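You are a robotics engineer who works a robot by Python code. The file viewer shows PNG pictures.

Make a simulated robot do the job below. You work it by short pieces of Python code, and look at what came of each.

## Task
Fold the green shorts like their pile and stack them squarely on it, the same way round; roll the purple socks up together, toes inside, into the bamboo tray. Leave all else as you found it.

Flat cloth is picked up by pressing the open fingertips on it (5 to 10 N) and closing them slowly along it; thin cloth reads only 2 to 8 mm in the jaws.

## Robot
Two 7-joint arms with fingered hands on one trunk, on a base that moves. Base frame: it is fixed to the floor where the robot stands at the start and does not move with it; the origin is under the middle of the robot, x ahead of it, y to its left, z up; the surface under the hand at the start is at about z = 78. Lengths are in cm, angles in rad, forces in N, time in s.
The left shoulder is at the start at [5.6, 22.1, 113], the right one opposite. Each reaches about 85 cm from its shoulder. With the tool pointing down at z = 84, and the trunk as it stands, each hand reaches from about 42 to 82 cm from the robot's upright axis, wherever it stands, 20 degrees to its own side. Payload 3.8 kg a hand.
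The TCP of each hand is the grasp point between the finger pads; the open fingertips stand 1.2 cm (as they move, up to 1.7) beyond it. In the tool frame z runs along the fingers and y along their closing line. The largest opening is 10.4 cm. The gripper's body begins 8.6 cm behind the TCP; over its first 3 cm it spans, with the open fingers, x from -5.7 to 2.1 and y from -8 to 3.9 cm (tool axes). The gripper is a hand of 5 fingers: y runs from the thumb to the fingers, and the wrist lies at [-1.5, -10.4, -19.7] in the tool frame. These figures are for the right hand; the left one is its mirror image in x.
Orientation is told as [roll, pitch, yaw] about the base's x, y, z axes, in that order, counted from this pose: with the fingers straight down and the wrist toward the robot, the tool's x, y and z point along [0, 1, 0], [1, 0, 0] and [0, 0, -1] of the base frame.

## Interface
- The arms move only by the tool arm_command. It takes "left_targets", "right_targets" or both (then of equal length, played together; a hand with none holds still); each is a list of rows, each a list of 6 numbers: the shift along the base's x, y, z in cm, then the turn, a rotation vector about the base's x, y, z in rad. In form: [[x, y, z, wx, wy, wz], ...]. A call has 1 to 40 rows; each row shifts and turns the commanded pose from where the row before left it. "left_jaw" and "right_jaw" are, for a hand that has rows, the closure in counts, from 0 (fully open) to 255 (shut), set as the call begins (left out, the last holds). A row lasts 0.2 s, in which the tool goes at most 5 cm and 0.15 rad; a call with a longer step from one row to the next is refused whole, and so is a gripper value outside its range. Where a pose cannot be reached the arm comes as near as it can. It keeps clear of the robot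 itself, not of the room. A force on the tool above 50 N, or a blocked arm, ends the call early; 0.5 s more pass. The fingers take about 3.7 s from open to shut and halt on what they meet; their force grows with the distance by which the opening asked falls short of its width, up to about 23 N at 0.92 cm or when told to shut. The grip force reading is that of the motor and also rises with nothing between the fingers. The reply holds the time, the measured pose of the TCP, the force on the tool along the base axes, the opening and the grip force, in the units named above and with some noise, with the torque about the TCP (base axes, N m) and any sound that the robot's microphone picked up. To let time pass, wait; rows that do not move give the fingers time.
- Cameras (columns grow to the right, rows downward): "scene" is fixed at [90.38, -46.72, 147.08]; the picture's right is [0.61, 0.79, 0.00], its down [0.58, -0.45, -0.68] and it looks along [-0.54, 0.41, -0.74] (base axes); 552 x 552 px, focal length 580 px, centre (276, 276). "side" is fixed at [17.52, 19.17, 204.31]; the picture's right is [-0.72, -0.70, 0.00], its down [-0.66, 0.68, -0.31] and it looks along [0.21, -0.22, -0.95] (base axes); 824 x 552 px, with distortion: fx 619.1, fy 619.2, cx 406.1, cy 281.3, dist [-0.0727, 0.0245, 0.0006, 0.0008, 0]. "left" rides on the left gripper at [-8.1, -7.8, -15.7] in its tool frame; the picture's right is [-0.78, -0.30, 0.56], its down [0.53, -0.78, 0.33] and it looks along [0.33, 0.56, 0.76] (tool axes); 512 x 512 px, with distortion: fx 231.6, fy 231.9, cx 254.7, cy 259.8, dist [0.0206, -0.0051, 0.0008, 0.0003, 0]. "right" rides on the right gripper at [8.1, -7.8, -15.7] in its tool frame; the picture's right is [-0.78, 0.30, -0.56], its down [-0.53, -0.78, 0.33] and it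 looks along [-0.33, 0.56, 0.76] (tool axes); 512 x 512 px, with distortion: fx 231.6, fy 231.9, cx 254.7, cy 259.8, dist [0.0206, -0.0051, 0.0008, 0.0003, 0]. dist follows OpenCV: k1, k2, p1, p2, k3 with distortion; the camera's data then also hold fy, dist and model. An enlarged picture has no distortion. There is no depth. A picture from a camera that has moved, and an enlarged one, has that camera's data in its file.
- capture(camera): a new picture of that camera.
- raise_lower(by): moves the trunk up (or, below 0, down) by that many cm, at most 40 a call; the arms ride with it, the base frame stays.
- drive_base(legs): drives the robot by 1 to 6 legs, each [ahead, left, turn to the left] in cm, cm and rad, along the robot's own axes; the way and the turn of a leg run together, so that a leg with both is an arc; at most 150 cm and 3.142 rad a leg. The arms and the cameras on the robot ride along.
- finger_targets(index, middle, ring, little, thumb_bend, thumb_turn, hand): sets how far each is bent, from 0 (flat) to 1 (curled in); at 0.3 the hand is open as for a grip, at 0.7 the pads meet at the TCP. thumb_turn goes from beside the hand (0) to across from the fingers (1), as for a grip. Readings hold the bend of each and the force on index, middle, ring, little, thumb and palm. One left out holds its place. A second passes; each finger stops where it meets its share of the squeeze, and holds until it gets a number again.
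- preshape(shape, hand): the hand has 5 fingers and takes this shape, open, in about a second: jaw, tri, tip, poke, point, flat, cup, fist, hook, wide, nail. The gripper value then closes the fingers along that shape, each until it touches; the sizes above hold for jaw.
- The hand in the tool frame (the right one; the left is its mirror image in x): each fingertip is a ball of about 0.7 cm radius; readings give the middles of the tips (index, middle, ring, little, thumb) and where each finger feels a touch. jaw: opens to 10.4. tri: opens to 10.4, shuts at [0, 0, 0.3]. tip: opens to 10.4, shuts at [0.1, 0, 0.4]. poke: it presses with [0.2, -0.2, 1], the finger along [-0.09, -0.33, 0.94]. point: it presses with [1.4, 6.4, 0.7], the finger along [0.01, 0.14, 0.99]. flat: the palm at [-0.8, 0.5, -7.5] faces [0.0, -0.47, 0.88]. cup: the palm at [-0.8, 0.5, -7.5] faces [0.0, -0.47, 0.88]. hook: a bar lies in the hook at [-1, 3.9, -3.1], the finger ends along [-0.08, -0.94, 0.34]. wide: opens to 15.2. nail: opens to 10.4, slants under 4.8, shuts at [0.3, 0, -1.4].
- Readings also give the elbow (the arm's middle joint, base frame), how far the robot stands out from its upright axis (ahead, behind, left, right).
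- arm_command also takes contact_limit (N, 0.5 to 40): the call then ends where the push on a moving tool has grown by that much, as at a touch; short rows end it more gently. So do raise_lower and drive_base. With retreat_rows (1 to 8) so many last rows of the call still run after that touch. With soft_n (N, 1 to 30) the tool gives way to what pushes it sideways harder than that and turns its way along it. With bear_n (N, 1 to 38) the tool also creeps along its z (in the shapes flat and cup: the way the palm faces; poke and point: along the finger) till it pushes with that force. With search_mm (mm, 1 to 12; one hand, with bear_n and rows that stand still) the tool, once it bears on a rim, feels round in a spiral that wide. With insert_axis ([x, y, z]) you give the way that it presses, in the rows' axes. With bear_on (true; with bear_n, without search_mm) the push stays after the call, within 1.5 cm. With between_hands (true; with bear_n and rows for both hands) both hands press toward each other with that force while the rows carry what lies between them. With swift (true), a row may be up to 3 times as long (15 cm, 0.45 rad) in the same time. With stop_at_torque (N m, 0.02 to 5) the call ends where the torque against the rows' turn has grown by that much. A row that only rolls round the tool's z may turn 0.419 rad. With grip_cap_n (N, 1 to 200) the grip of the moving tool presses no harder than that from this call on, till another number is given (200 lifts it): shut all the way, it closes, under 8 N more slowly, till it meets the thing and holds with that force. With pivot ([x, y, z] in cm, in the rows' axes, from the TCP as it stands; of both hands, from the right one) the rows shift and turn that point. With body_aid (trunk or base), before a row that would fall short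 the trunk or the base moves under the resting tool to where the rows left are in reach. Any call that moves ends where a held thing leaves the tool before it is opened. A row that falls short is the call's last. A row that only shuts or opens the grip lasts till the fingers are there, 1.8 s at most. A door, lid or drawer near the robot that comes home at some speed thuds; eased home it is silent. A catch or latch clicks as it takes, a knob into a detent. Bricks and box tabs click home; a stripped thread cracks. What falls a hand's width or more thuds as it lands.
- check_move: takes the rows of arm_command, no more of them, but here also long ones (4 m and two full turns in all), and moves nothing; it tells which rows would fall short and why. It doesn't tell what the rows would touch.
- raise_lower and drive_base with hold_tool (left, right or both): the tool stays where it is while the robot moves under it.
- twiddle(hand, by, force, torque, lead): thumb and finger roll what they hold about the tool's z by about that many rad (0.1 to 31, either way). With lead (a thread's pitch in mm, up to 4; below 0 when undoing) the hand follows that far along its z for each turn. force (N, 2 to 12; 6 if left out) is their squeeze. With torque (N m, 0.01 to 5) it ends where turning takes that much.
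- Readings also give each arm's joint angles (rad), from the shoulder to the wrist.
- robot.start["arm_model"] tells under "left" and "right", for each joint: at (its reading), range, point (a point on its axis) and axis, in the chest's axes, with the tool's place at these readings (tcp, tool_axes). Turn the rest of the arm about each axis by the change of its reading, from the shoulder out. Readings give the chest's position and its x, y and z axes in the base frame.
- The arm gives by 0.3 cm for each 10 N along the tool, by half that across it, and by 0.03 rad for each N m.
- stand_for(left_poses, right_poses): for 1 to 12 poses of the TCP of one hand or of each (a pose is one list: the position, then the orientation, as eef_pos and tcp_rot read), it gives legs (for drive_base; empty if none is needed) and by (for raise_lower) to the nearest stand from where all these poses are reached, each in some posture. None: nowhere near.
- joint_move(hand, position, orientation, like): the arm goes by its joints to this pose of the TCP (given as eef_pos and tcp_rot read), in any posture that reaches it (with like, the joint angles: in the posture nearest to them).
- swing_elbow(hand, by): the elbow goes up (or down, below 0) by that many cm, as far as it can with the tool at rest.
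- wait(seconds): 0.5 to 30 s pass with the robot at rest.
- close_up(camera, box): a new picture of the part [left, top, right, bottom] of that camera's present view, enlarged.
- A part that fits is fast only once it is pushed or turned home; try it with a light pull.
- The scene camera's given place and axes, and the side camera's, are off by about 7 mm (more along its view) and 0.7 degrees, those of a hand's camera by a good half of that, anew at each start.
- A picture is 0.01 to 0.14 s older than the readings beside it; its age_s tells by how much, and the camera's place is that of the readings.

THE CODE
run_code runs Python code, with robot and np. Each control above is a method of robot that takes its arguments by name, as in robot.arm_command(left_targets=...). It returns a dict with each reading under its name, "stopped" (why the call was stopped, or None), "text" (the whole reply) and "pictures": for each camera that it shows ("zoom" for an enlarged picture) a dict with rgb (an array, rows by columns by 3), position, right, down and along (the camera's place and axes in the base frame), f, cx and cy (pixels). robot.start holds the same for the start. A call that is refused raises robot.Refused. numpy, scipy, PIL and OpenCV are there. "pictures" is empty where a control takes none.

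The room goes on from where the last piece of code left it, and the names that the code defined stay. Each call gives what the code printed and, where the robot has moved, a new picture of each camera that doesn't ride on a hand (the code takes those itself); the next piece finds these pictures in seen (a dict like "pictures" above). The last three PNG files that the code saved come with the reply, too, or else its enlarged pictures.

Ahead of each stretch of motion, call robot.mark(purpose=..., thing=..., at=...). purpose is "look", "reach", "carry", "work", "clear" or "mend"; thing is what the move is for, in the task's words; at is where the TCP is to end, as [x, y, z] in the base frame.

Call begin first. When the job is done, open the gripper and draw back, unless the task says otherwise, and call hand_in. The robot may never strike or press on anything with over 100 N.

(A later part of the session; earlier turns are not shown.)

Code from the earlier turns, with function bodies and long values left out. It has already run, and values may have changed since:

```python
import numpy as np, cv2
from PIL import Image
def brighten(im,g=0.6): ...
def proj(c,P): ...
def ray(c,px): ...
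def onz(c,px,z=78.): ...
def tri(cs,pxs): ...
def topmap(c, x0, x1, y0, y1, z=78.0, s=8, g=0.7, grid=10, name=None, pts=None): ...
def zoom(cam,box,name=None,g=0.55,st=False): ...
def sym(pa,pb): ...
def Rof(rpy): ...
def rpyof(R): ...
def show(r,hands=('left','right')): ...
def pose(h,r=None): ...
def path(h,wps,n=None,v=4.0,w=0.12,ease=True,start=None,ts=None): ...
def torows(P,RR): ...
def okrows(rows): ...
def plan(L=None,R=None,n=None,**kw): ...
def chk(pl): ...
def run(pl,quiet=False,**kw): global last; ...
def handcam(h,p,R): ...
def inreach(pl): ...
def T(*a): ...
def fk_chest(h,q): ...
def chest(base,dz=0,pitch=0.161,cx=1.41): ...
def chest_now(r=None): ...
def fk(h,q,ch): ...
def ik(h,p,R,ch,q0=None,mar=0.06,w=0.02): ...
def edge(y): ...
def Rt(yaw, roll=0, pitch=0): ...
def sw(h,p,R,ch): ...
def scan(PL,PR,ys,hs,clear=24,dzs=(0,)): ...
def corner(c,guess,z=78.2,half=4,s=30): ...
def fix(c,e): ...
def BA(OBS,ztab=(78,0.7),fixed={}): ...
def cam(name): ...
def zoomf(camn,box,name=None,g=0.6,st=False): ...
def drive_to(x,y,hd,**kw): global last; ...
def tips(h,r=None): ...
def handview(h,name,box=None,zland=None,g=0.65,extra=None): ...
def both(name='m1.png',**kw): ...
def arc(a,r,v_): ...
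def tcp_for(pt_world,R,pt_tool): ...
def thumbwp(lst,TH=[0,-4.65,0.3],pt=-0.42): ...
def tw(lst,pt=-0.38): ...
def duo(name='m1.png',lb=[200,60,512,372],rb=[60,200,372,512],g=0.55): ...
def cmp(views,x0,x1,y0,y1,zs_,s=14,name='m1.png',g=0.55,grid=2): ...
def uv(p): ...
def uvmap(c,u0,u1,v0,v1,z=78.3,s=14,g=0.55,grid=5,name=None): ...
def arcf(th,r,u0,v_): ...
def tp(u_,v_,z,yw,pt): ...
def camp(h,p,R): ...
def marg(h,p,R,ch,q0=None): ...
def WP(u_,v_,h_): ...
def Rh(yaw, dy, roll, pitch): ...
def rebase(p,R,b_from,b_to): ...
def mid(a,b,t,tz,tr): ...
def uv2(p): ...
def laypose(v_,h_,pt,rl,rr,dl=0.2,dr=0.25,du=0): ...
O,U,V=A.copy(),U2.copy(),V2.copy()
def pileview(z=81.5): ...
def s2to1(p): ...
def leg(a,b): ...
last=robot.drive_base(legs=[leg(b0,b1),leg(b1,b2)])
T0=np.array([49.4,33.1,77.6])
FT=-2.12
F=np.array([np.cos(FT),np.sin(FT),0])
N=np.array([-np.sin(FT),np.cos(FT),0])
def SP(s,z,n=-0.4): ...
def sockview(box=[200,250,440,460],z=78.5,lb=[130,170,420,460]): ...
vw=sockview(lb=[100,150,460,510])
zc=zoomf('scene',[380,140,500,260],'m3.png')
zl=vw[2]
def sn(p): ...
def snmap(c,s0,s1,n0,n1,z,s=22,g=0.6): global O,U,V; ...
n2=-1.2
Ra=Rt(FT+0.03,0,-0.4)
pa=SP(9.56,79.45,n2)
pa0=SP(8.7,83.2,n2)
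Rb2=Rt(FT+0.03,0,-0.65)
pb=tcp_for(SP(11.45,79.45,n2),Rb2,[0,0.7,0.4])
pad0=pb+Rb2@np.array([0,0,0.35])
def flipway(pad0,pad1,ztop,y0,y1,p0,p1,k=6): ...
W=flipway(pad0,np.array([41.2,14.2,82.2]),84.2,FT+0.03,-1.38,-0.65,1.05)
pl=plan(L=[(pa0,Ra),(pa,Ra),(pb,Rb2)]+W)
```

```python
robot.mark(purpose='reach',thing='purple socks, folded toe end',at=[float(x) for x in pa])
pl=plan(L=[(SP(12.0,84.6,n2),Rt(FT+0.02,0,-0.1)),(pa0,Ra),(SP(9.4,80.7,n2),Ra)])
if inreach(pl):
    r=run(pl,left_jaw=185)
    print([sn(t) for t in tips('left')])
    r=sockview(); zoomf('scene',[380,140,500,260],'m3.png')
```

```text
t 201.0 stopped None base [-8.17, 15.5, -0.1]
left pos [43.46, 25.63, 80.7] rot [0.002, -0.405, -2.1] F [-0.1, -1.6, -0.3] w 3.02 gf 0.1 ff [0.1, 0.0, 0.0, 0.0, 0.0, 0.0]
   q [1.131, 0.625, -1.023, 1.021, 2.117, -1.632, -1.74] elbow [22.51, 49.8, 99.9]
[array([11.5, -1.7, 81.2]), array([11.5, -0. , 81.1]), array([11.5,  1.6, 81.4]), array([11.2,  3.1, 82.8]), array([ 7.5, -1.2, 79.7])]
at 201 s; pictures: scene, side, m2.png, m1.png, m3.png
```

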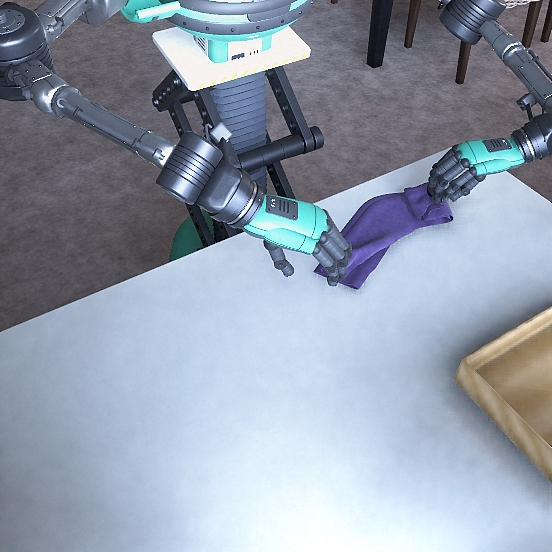

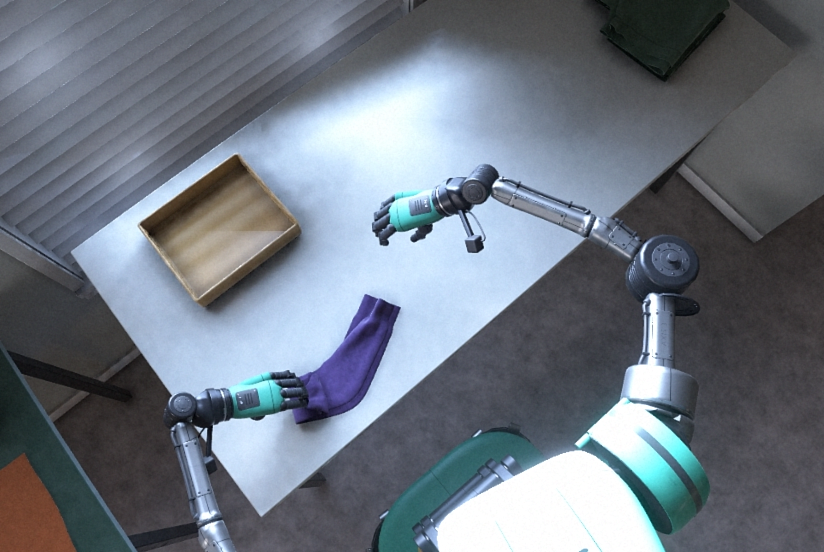

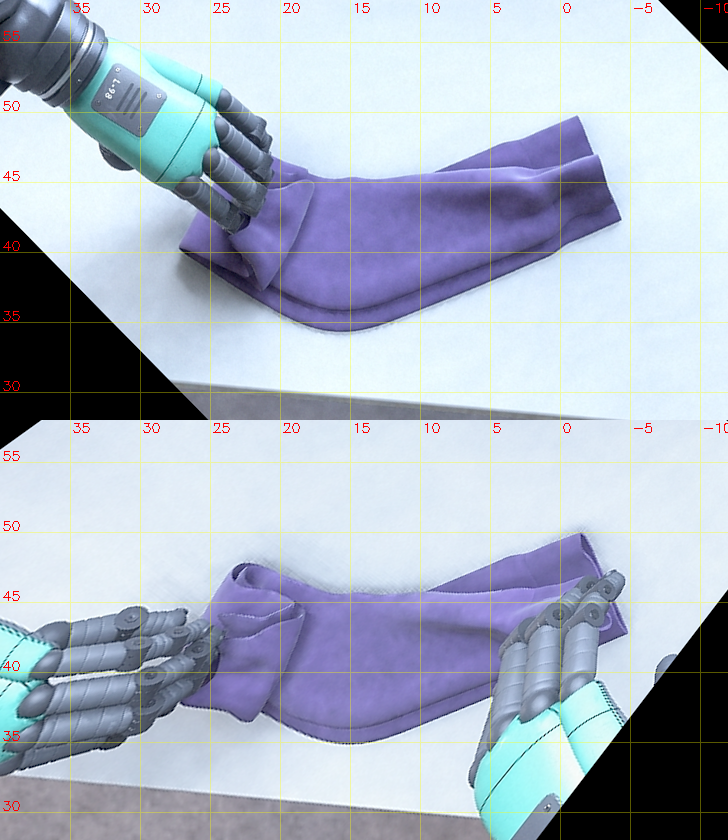

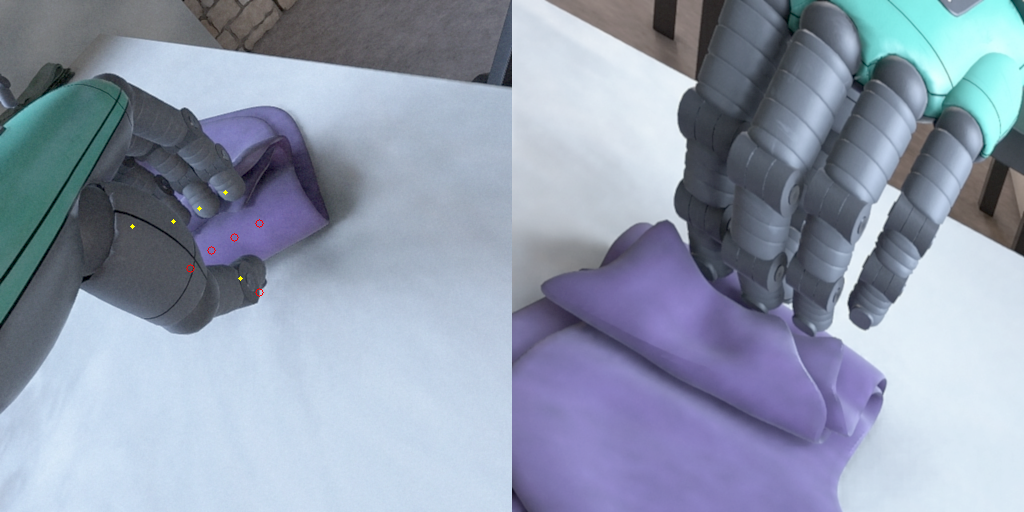

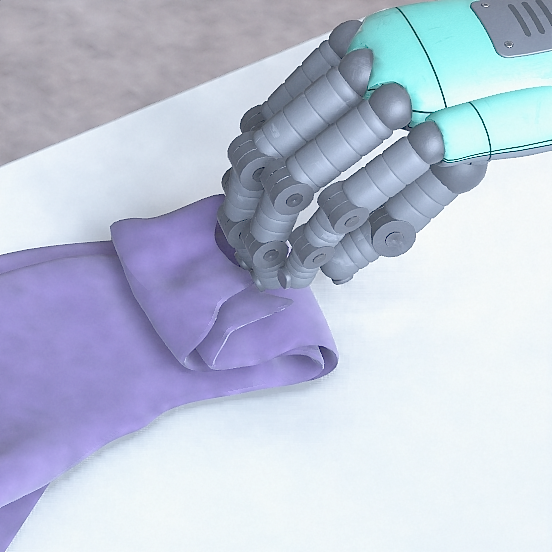

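```python
pl=plan(L=[(SP(9.5,79.25,n2),Ra)],n=5,ease=False)
r=run(pl,contact_limit=3)
print([sn(t) for t in tips('left')])
r=sockview(); zoomf('scene',[380,140,500,260],'m3.png')
```

```text
t 202.6 stopped stopped in row 5 (left hand): the force on the tool changed by as much as was asked; the commanded pose now lies on the row's line, as far along as the tool got base [-8.17, 15.5, -0.1]
left pos [43.5, 25.64, 79.8] rot [0.002, -0.401, -2.089] F [0.1, -1.8, 1.9] w 2.86 gf 0.0 ff [0.0, 0.0, 0.1, 0.0, 2.3, 0.1]
   q [1.119, 0.616, -1.019, 1.005, 2.105, -1.621, -1.752] elbow [22.39, 49.61, 99.61]
[array([11.5, -1.7, 80.2]), array([11.5,  0. , 80.2]), array([11.5,  1.6, 80.5]), array([11.1,  3.2, 81.9]), array([ 7.6, -1.2, 78.7])]
at 204 s; pictures: scene, side, m2.png, m1.png, m3.png
```

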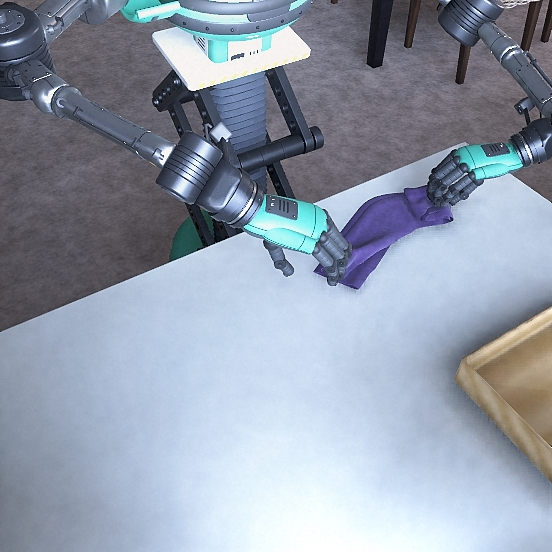

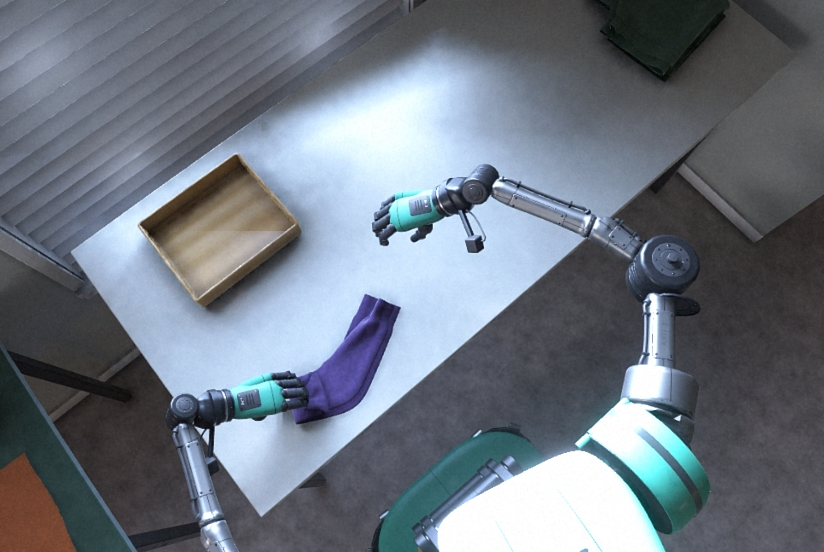

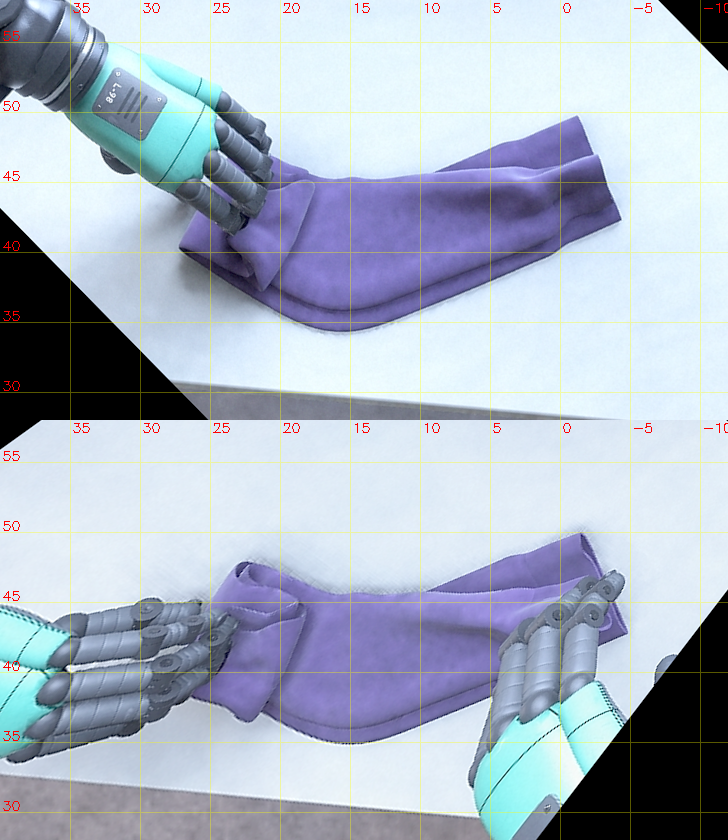

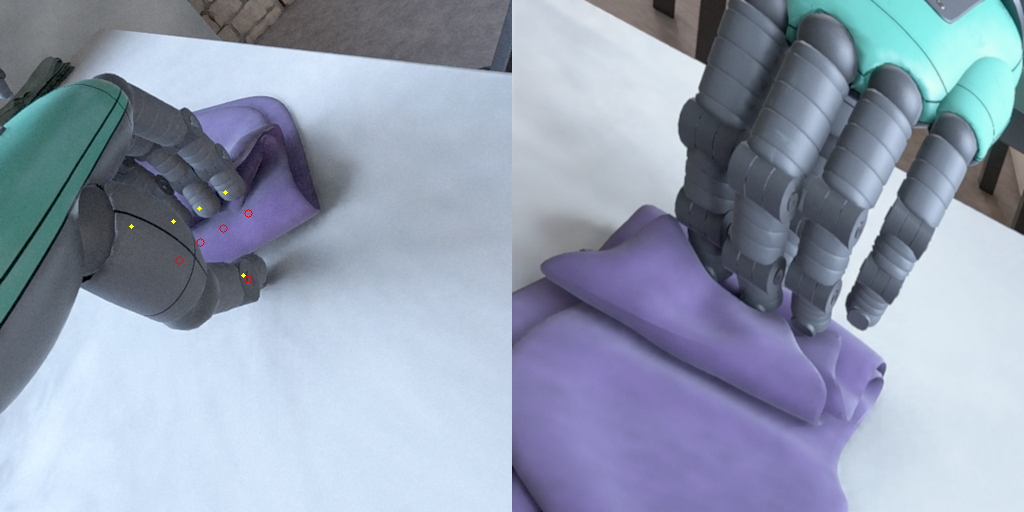

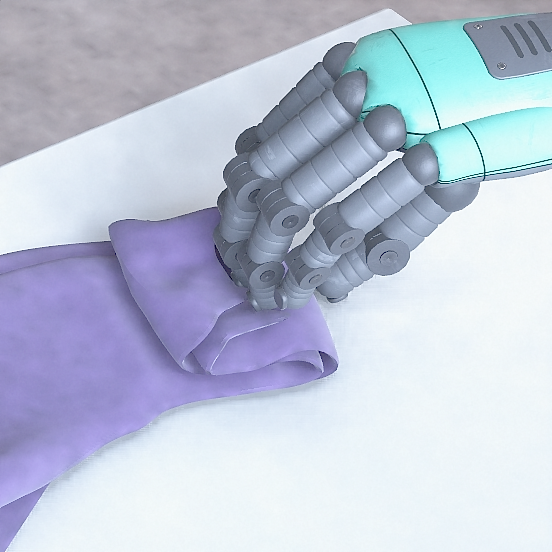

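```python
Rb2=Rt(FT+0.03,0,-0.6)
pb=tcp_for(SP(10.5,78.72,n2),Rb2,[0,-0.8,0.3]); print(sn(pb))
robot.mark(purpose='reach',thing='purple socks, folded toe end',at=[float(x) for x in pb])
pl=plan(L=[(pb,Rb2)],n=5,ease=False)
pl['left_targets']+= [[0.]*6]*3
if inreach(pl):
    r=run(pl,left_jaw=255)
    print([sn(t) for t in tips('left')])
    r=sockview(); zoomf('scene',[380,140,500,260],'m3.png')
```

```text
[11.  -1.2 79.4]
t 206.2 stopped None base [-8.18, 15.5, -0.1]
left pos [42.61, 24.34, 79.55] rot [0.0, -0.593, -2.087] F [-0.7, -1.4, 4.2] w 0.0 gf 22.6 ff [0.0, 0.1, 0.0, 0.1, 0.7, 0.1]
   q [1.077, 0.539, -0.965, 0.852, 2.21, -1.709, -1.833] elbow [22.49, 47.72, 98.11]
[array([11.7, -1.8, 79.5]), array([11.6,  0. , 79.3]), array([11. ,  1.6, 79.5]), array([10.4,  3.1, 80.7]), array([10.3, -1.2, 78.7])]
at 207 s; pictures: scene, side, m2.png, m1.png, m3.png
```

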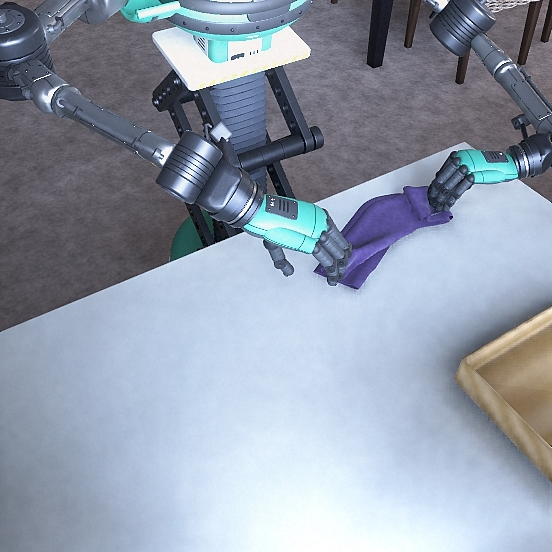

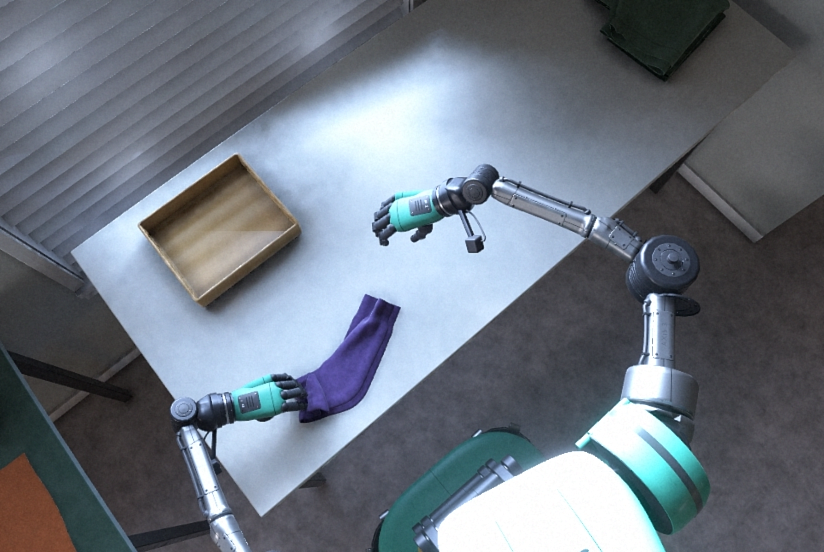

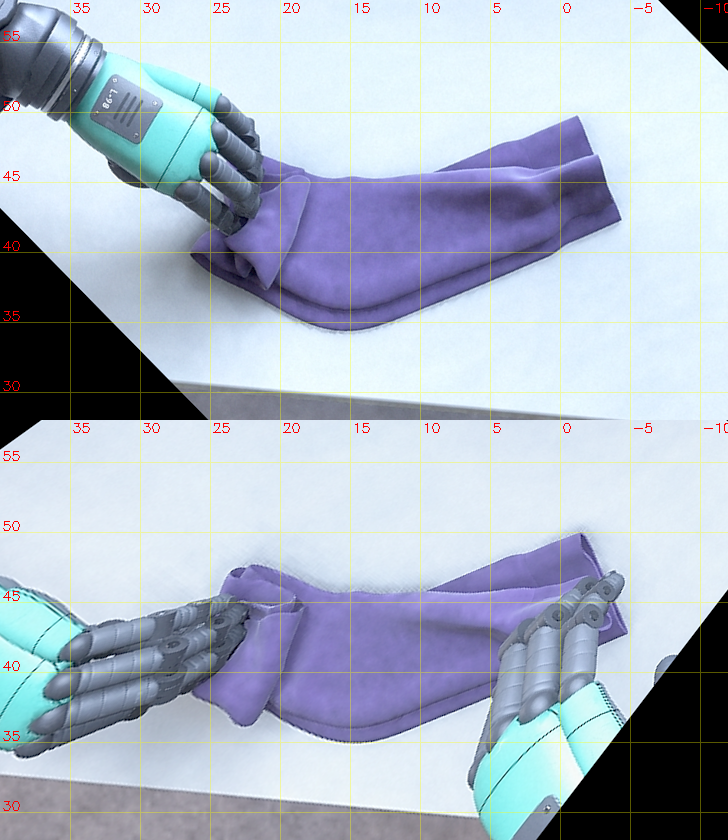

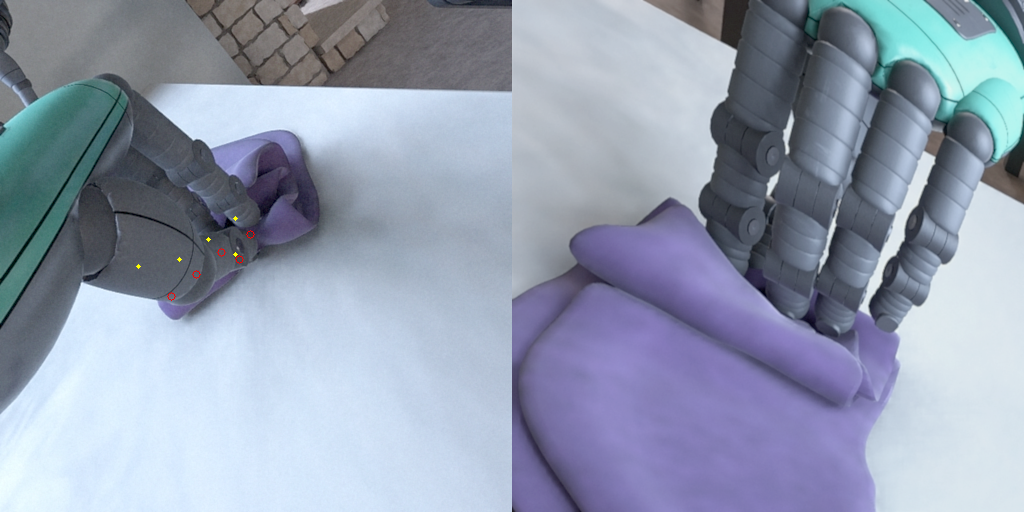

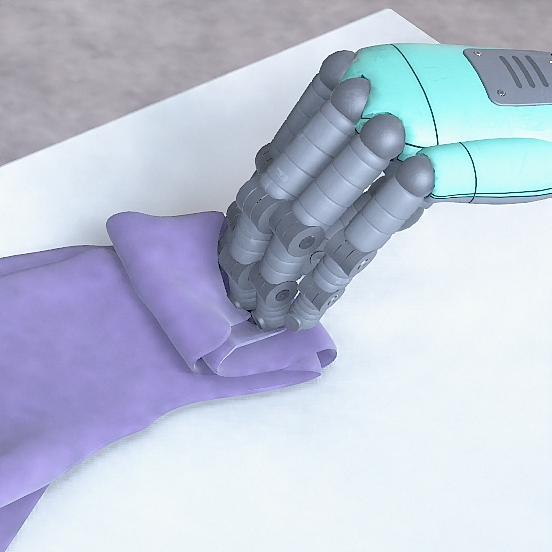

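```python
p,R_=pose('left'); pad0=p+R_@np.array([0,0,0.35])
W=flipway(pad0,np.array([41.2,14.4,82.2]),84.0,FT+0.03,-1.38,-0.6,1.05)
for p,R_ in W: print(np.round(p,1),np.round(sn(p),1))
robot.mark(purpose='work',thing='purple socks, rolling from the toes',at=[float(x) for x in W[-1][0]])
pl=plan(L=W[:3],v=2.0,w=0.1)
if inreach(pl):
    r=run(pl)
    print([sn(t) for t in tips('left')])
    r=sockview(); zoomf('scene',[370,130,500,260],'m3.png')
```

```text
[42.5 23.8 81.5] [11.6 -1.  81.5]
[42.3 22.3 83.2] [12.9 -0.5 83.2]
[42.  20.2 84.2] [14.9  0.4 84.2]
[41.7 17.9 84.4] [17.   1.4 84.4]
[41.4 15.7 83.8] [19.   2.3 83.8]
[41.3 14.1 82.4] [20.5  3.  82.4]
t 210.4 stopped None base [-8.17, 15.5, -0.1]
left pos [42.0, 20.23, 83.98] rot [-0.005, 0.224, -1.812] F [0.3, 0.0, -0.2] w 0.0 gf 23.3 ff [0.0, 0.0, 0.0, 0.0, 0.0, 0.1]
   q [1.318, 0.674, -1.223, 1.604, 1.573, -1.381, -0.866] elbow [23.79, 50.69, 103.7]
[array([15.1, -0.3, 83.7]), array([14.6,  1.7, 83.3]), array([14. ,  3.1, 83.9]), array([14. ,  4.7, 85.1]), array([14.7,  0.4, 83.9])]
at 210 s; pictures: scene, side, m2.png, m1.png, m3.png
```

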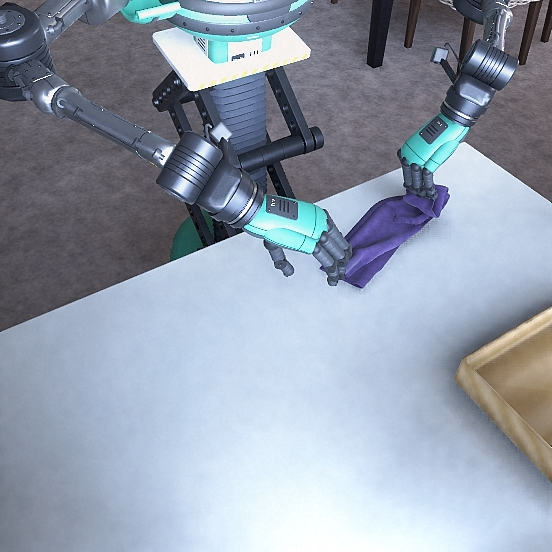

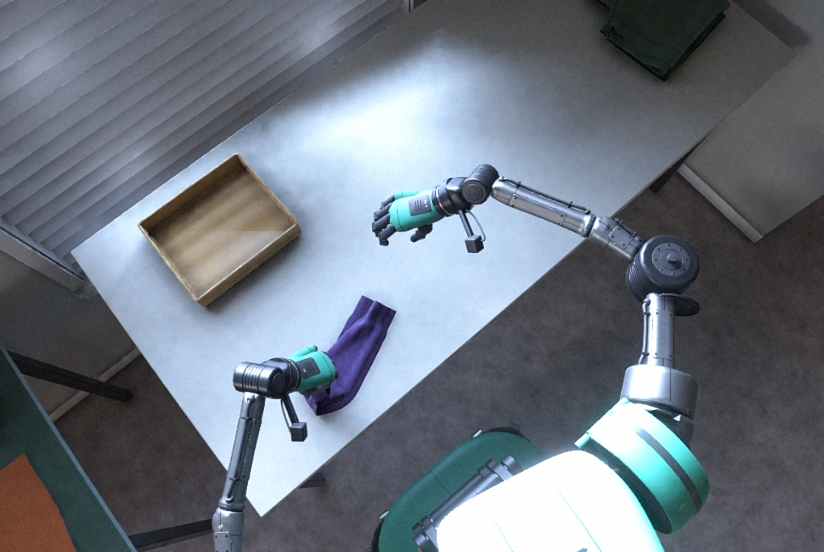

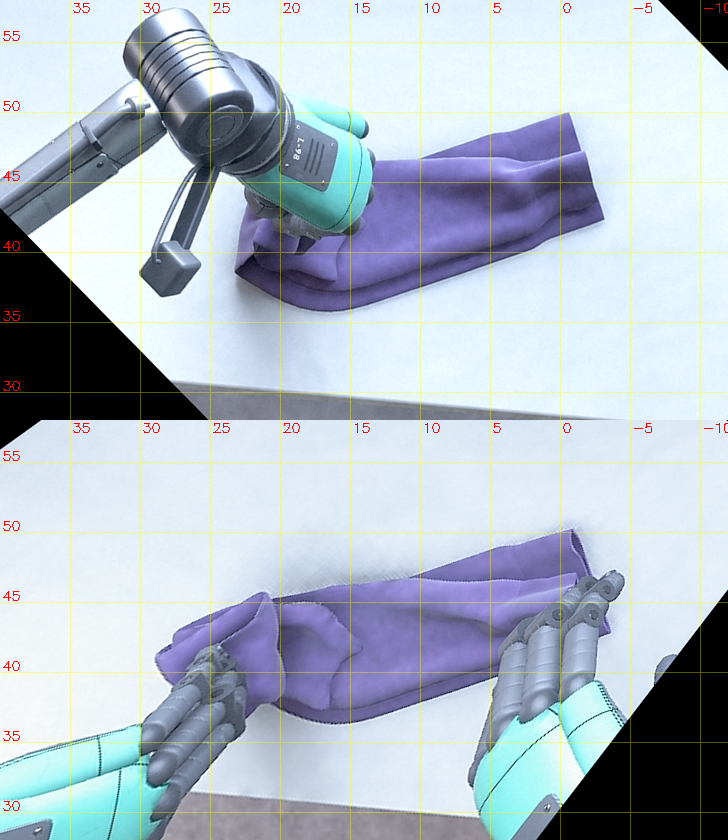

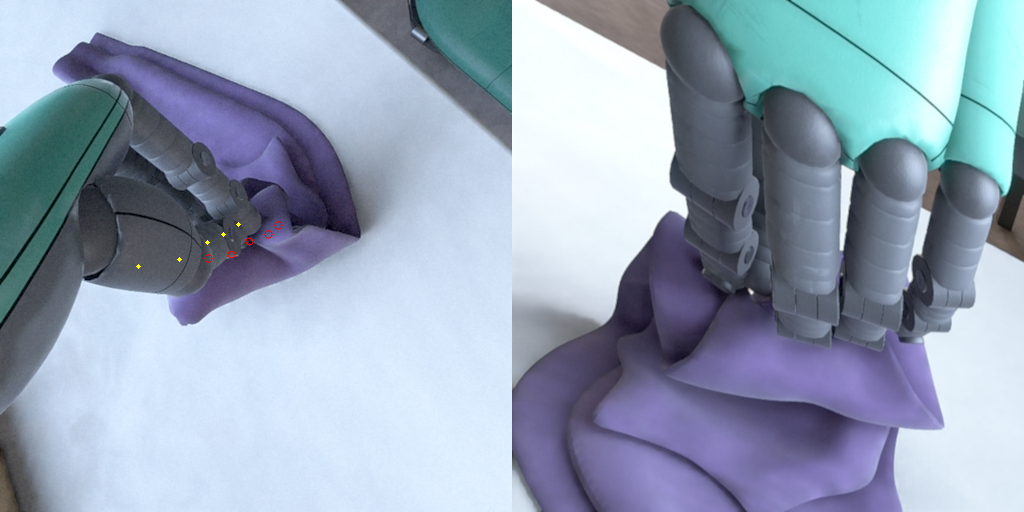

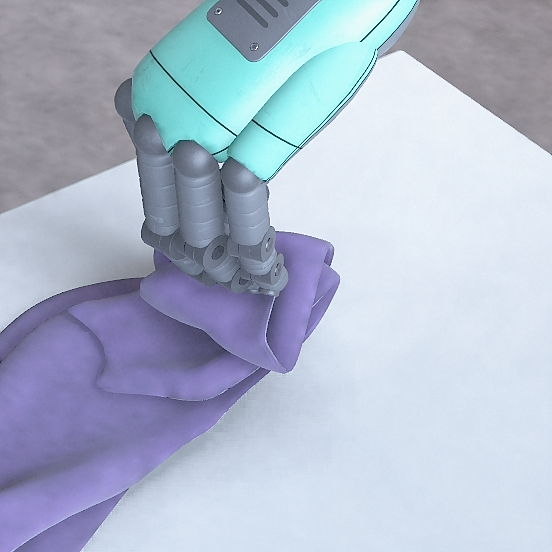

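```python
a=zoomf('scene',[380,165,470,255]); 
Rf=cam('right'); u=proj(Rf,np.array([42,18,80.5])); print(u)
b=zoomf('right',[u[0]-55,u[1]-55,u[0]+55,u[1]+55])
c=zoomf('left',[150,110,380,340])
d=zoomf('side',[280,350,390,425])
Image.fromarray(np.hstack([brighten(a['rgb'],0.8),cv2.resize(brighten(b['rgb'],0.65),(552,552))])).save('m1.png')
Image.fromarray(brighten(c['rgb'],0.6)).save('m2.png')
Image.fromarray(brighten(d['rgb'],0.5)).save('m3.png')
ZA,ZB,ZC,ZD=a,b,c,d
```

```text
[ 83.53476659 121.77148426]
at 210 s; pictures: m1.png, m2.png, m3.png
```

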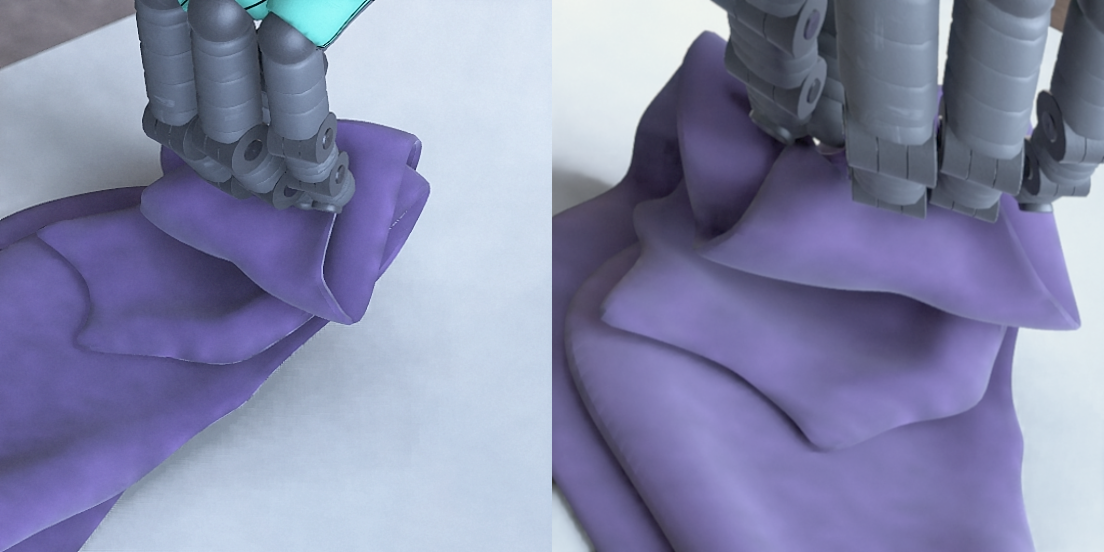

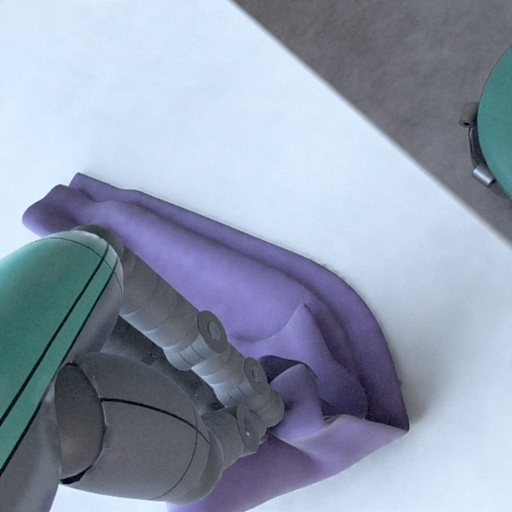

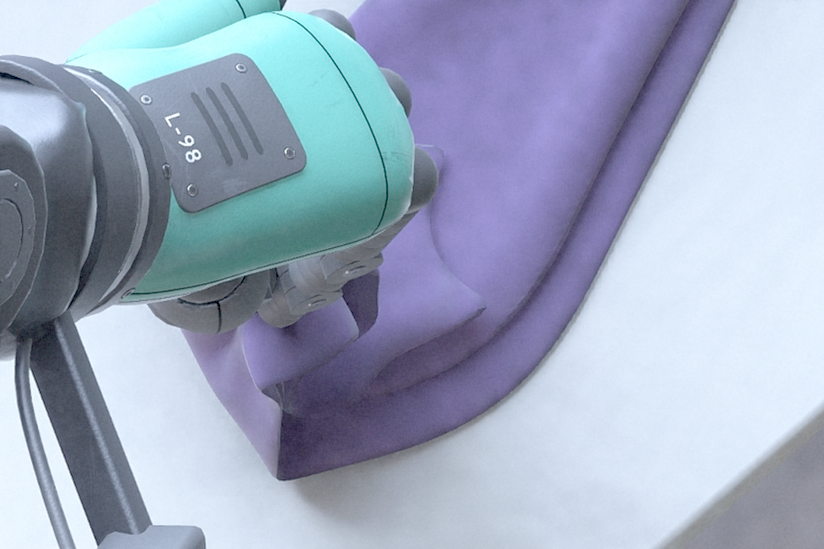

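```python
W2=[]
for pad,yw,pt in (([41.8,17.8,83.9],-1.65,0.5),([41.6,15.6,83.4],-1.5,0.78),([41.5,14.0,82.2],-1.42,1.05)):
    R_=Rt(yw,0,pt); W2.append((tcp_for(pad,R_,[0,0,0.35]),R_))
robot.mark(purpose='work',thing='purple socks, rolling from the toes',at=[float(x) for x in W2[-1][0]])
pl=plan(L=W2,v=2.0,w=0.1)
def sv():
    a=zoomf('scene',[345,155,465,275]); 
    Rf=cam('right'); u=proj(Rf,np.array([42,12,80.5])); u=np.clip(u,70,442)
    b=zoomf('right',[u[0]-70,u[1]-70,u[0]+70,u[1]+70])
    c=zoomf('left',[150,130,400,380])
    d=zoomf('side',[270,285,420,435])
    zc=zoomf('scene',[290,110,552,340])
    A=np.hstack([brighten(a['rgb'],0.8),cv2.resize(brighten(b['rgb'],0.65),(552,552))])
    Image.fromarray(A).save('m1.png')
    Image.fromarray(cv2.resize(brighten(c['rgb'],0.6),(552,552))).save('m3.png')
    Image.fromarray(np.vstack([topmap(d,30,56,-8,28,z=79,s=20,grid=2),topmap(zc,30,56,-8,28,z=79,s=20,grid=2)])).save('m2.png')
    return a,b,c,d
if inreach(pl):
    r=run(pl)
    print(np.round(tips('left'),1))
    ZA,ZB,ZC,ZD=sv()
```

```text
t 213.5 stopped None base [-8.17, 15.5, -0.1]
left pos [41.51, 13.76, 82.35] rot [0.007, 1.045, -1.416] F [2.2, 0.4, 1.7] w 0.0 gf 22.9 ff [0.0, 0.1, 0.0, 0.0, 0.0, 0.0]
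   q [1.504, -0.056, -1.581, 0.922, 1.253, -1.812, -0.337] elbow [27.09, 29.68, 106.31]
[[40.8 13.9 82. ]
 [42.8 14.3 81.8]
 [44.3 14.2 82.3]
 [46.  13.3 82.8]
 [41.6 13.9 82.4]]
at 213 s; pictures: scene, side, m1.png, m3.png, m2.png
```

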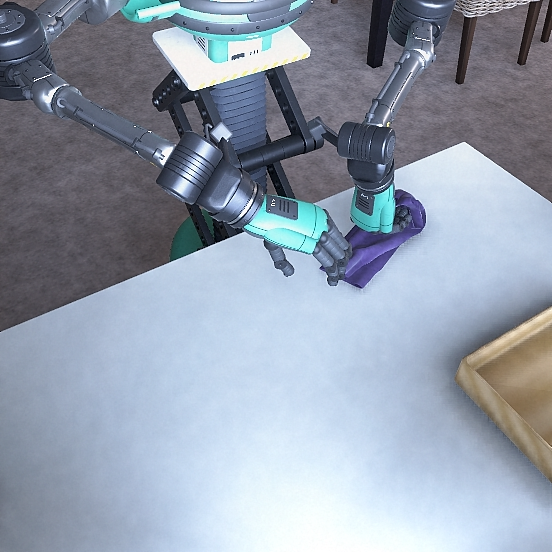

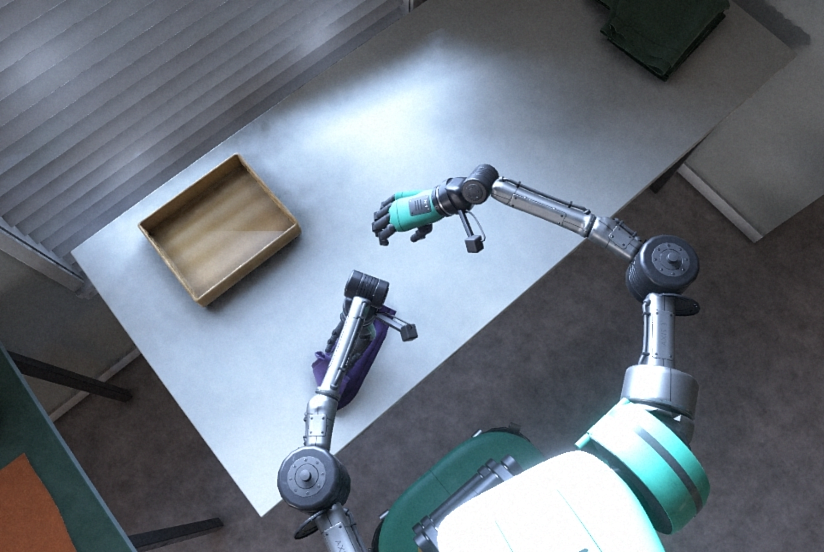

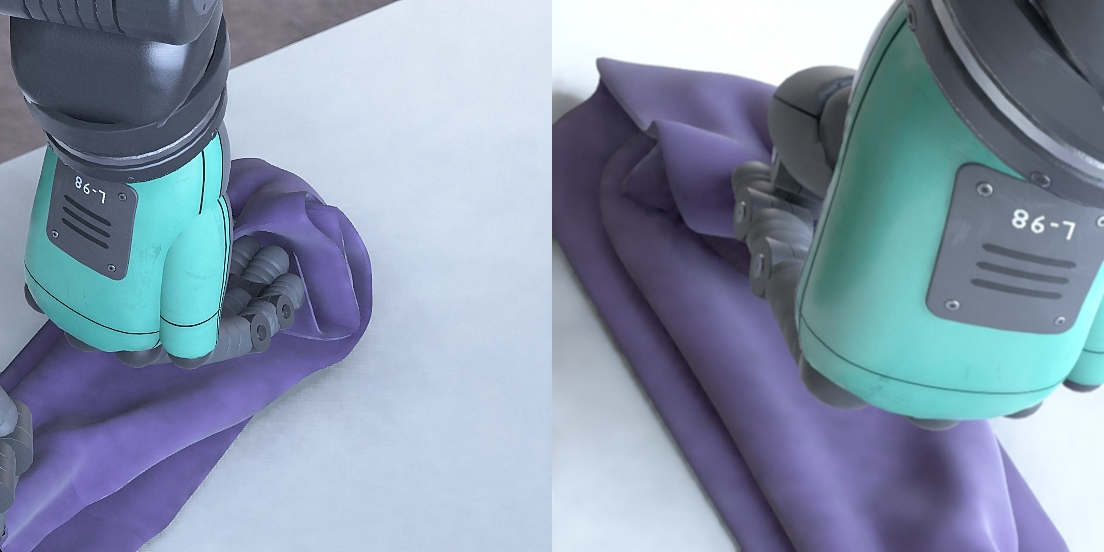

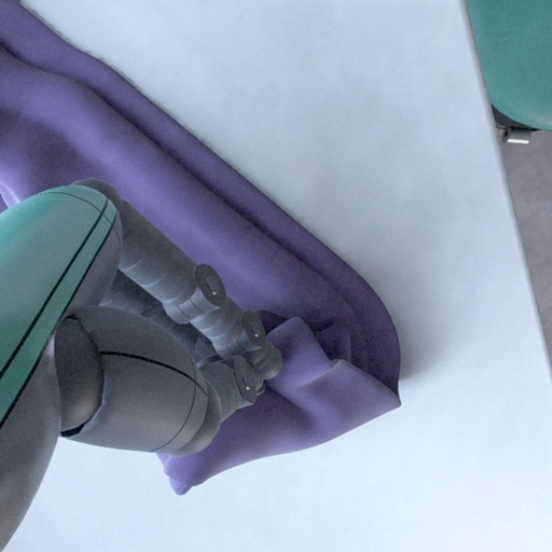

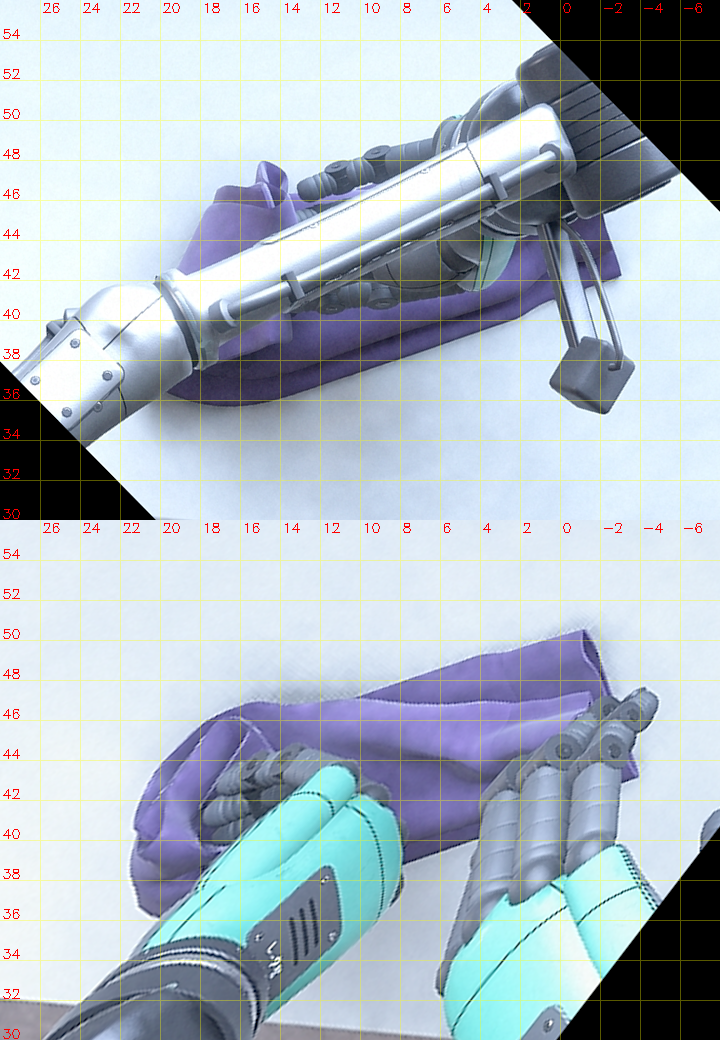

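```python
p,R_=pose('left'); Fw=np.array([np.cos(-1.42),np.sin(-1.42),0])
robot.mark(purpose='clear',thing='purple socks',at=[41.8,11.3,85.0])
pl=plan(L=[(p+[0,0,0.8],R_)],n=4,ease=False); pl['left_targets']+=[[0.]*6]
r=run(pl,left_jaw=195)
print(np.round(tips('left'),1))
pl=plan(L=[(p+2.0*Fw+[0,0,1.3],R_),(p+2.6*Fw+[0,0,4.0],Rt(-1.45,0,0.85))],v=2.0)
if inreach(pl):
    r=run(pl)
    ZA,ZB,ZC,ZD=sv()
```

```text
t 214.6 stopped None base [-8.17, 15.5, -0.1]
left pos [41.54, 13.75, 83.19] rot [0.007, 1.043, -1.416] F [1.8, 0.5, 1.6] w 2.43 gf 0.1 ff [0.0, 0.0, 0.0, 0.1, 0.0, 0.1]
   q [1.515, -0.049, -1.573, 0.935, 1.258, -1.827, -0.335] elbow [27.19, 29.89, 106.6]
[[41.  13.1 81.3]
 [42.7 13.3 81.3]
 [44.4 13.2 81.5]
 [46.1 12.3 82. ]
 [41.3 15.1 84.8]]
t 216.1 stopped None base [-8.17, 15.5, -0.1]
left pos [41.89, 11.12, 86.3] rot [-0.003, 0.857, -1.447] F [1.7, -0.1, 1.2] w 2.44 gf 0.0 ff [0.0, 0.1, 0.1, 0.1, 0.0, 0.1]
   q [1.559, 0.021, -1.482, 1.063, 1.314, -1.761, -0.314] elbow [27.9, 31.79, 108.12]
at 216 s; pictures: scene, side, m1.png, m3.png, m2.png
```

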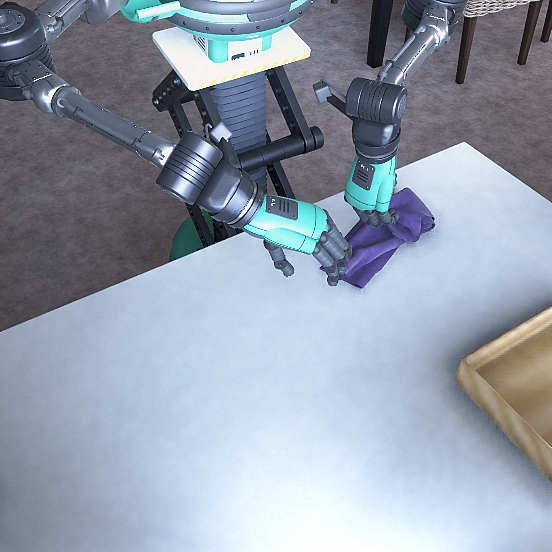

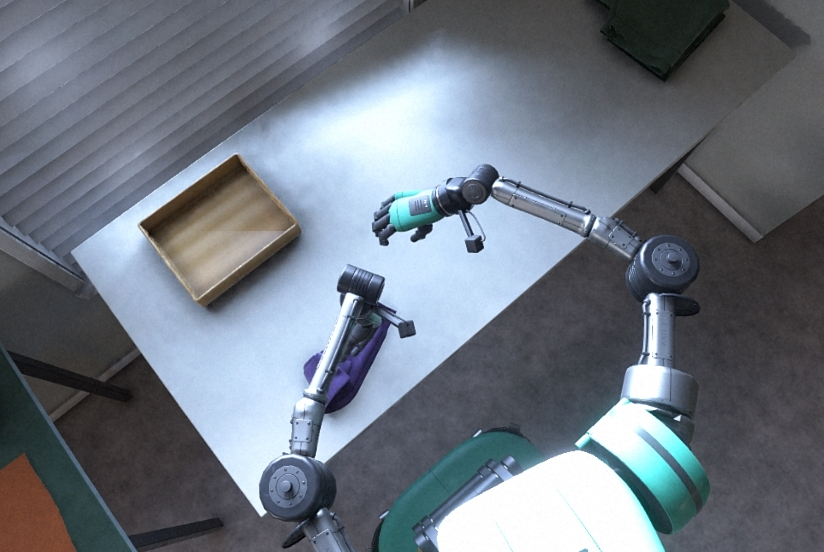

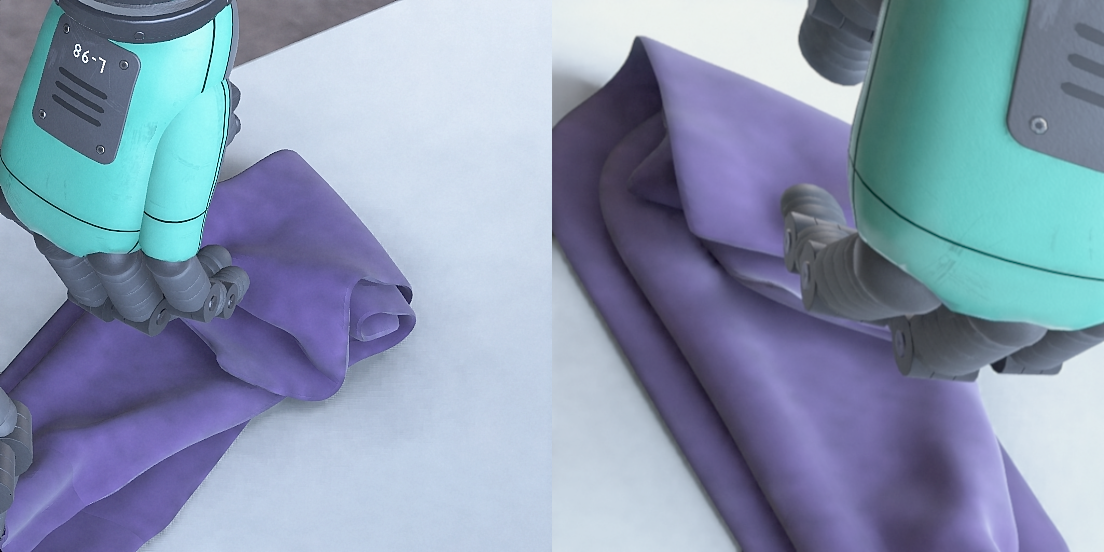

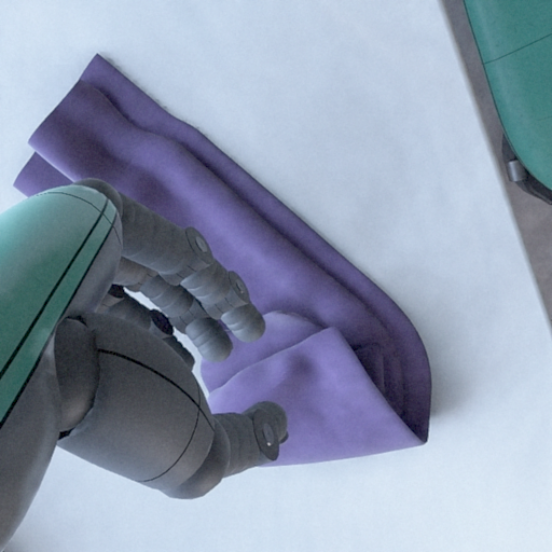

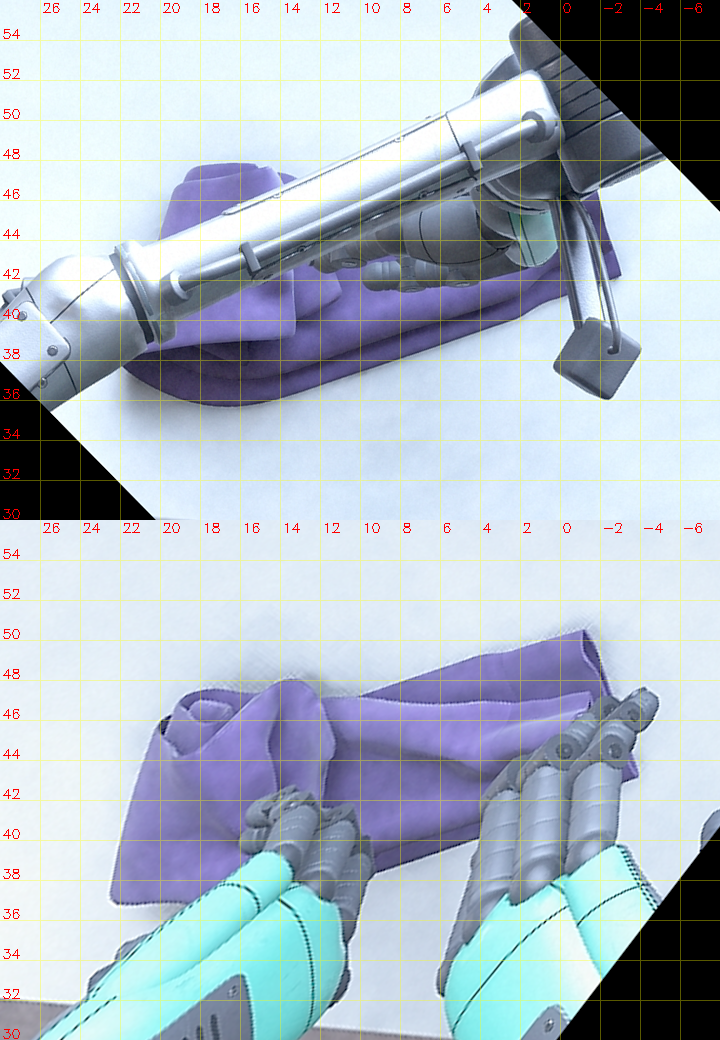

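```python
a=zoomf('scene',[378,180,448,250])
Rf=cam('right'); u=proj(Rf,np.array([41,15,80.]))
b=zoomf('right',[u[0]-43,u[1]-43,u[0]+43,u[1]+43])
c=zoomf('left',[225,245,355,375])
d=zoomf('side',[290,345,370,425])
Image.fromarray(np.hstack([brighten(a['rgb'],0.75),cv2.resize(brighten(b['rgb'],0.6),(552,552))])).save('m1.png')
Image.fromarray(np.hstack([cv2.resize(brighten(c['rgb'],0.55),(552,552)),cv2.resize(brighten(d['rgb'],0.5),(552,552))])).save('m2.png')
print(a['rgb'].shape,b['rgb'].shape,c['rgb'].shape,d['rgb'].shape)
ZA,ZB,ZC,ZD=a,b,c,d
```

```text
(552, 552, 3) (512, 512, 3) (512, 512, 3) (549, 824, 3)
at 216 s; pictures: m1.png, m2.png
```

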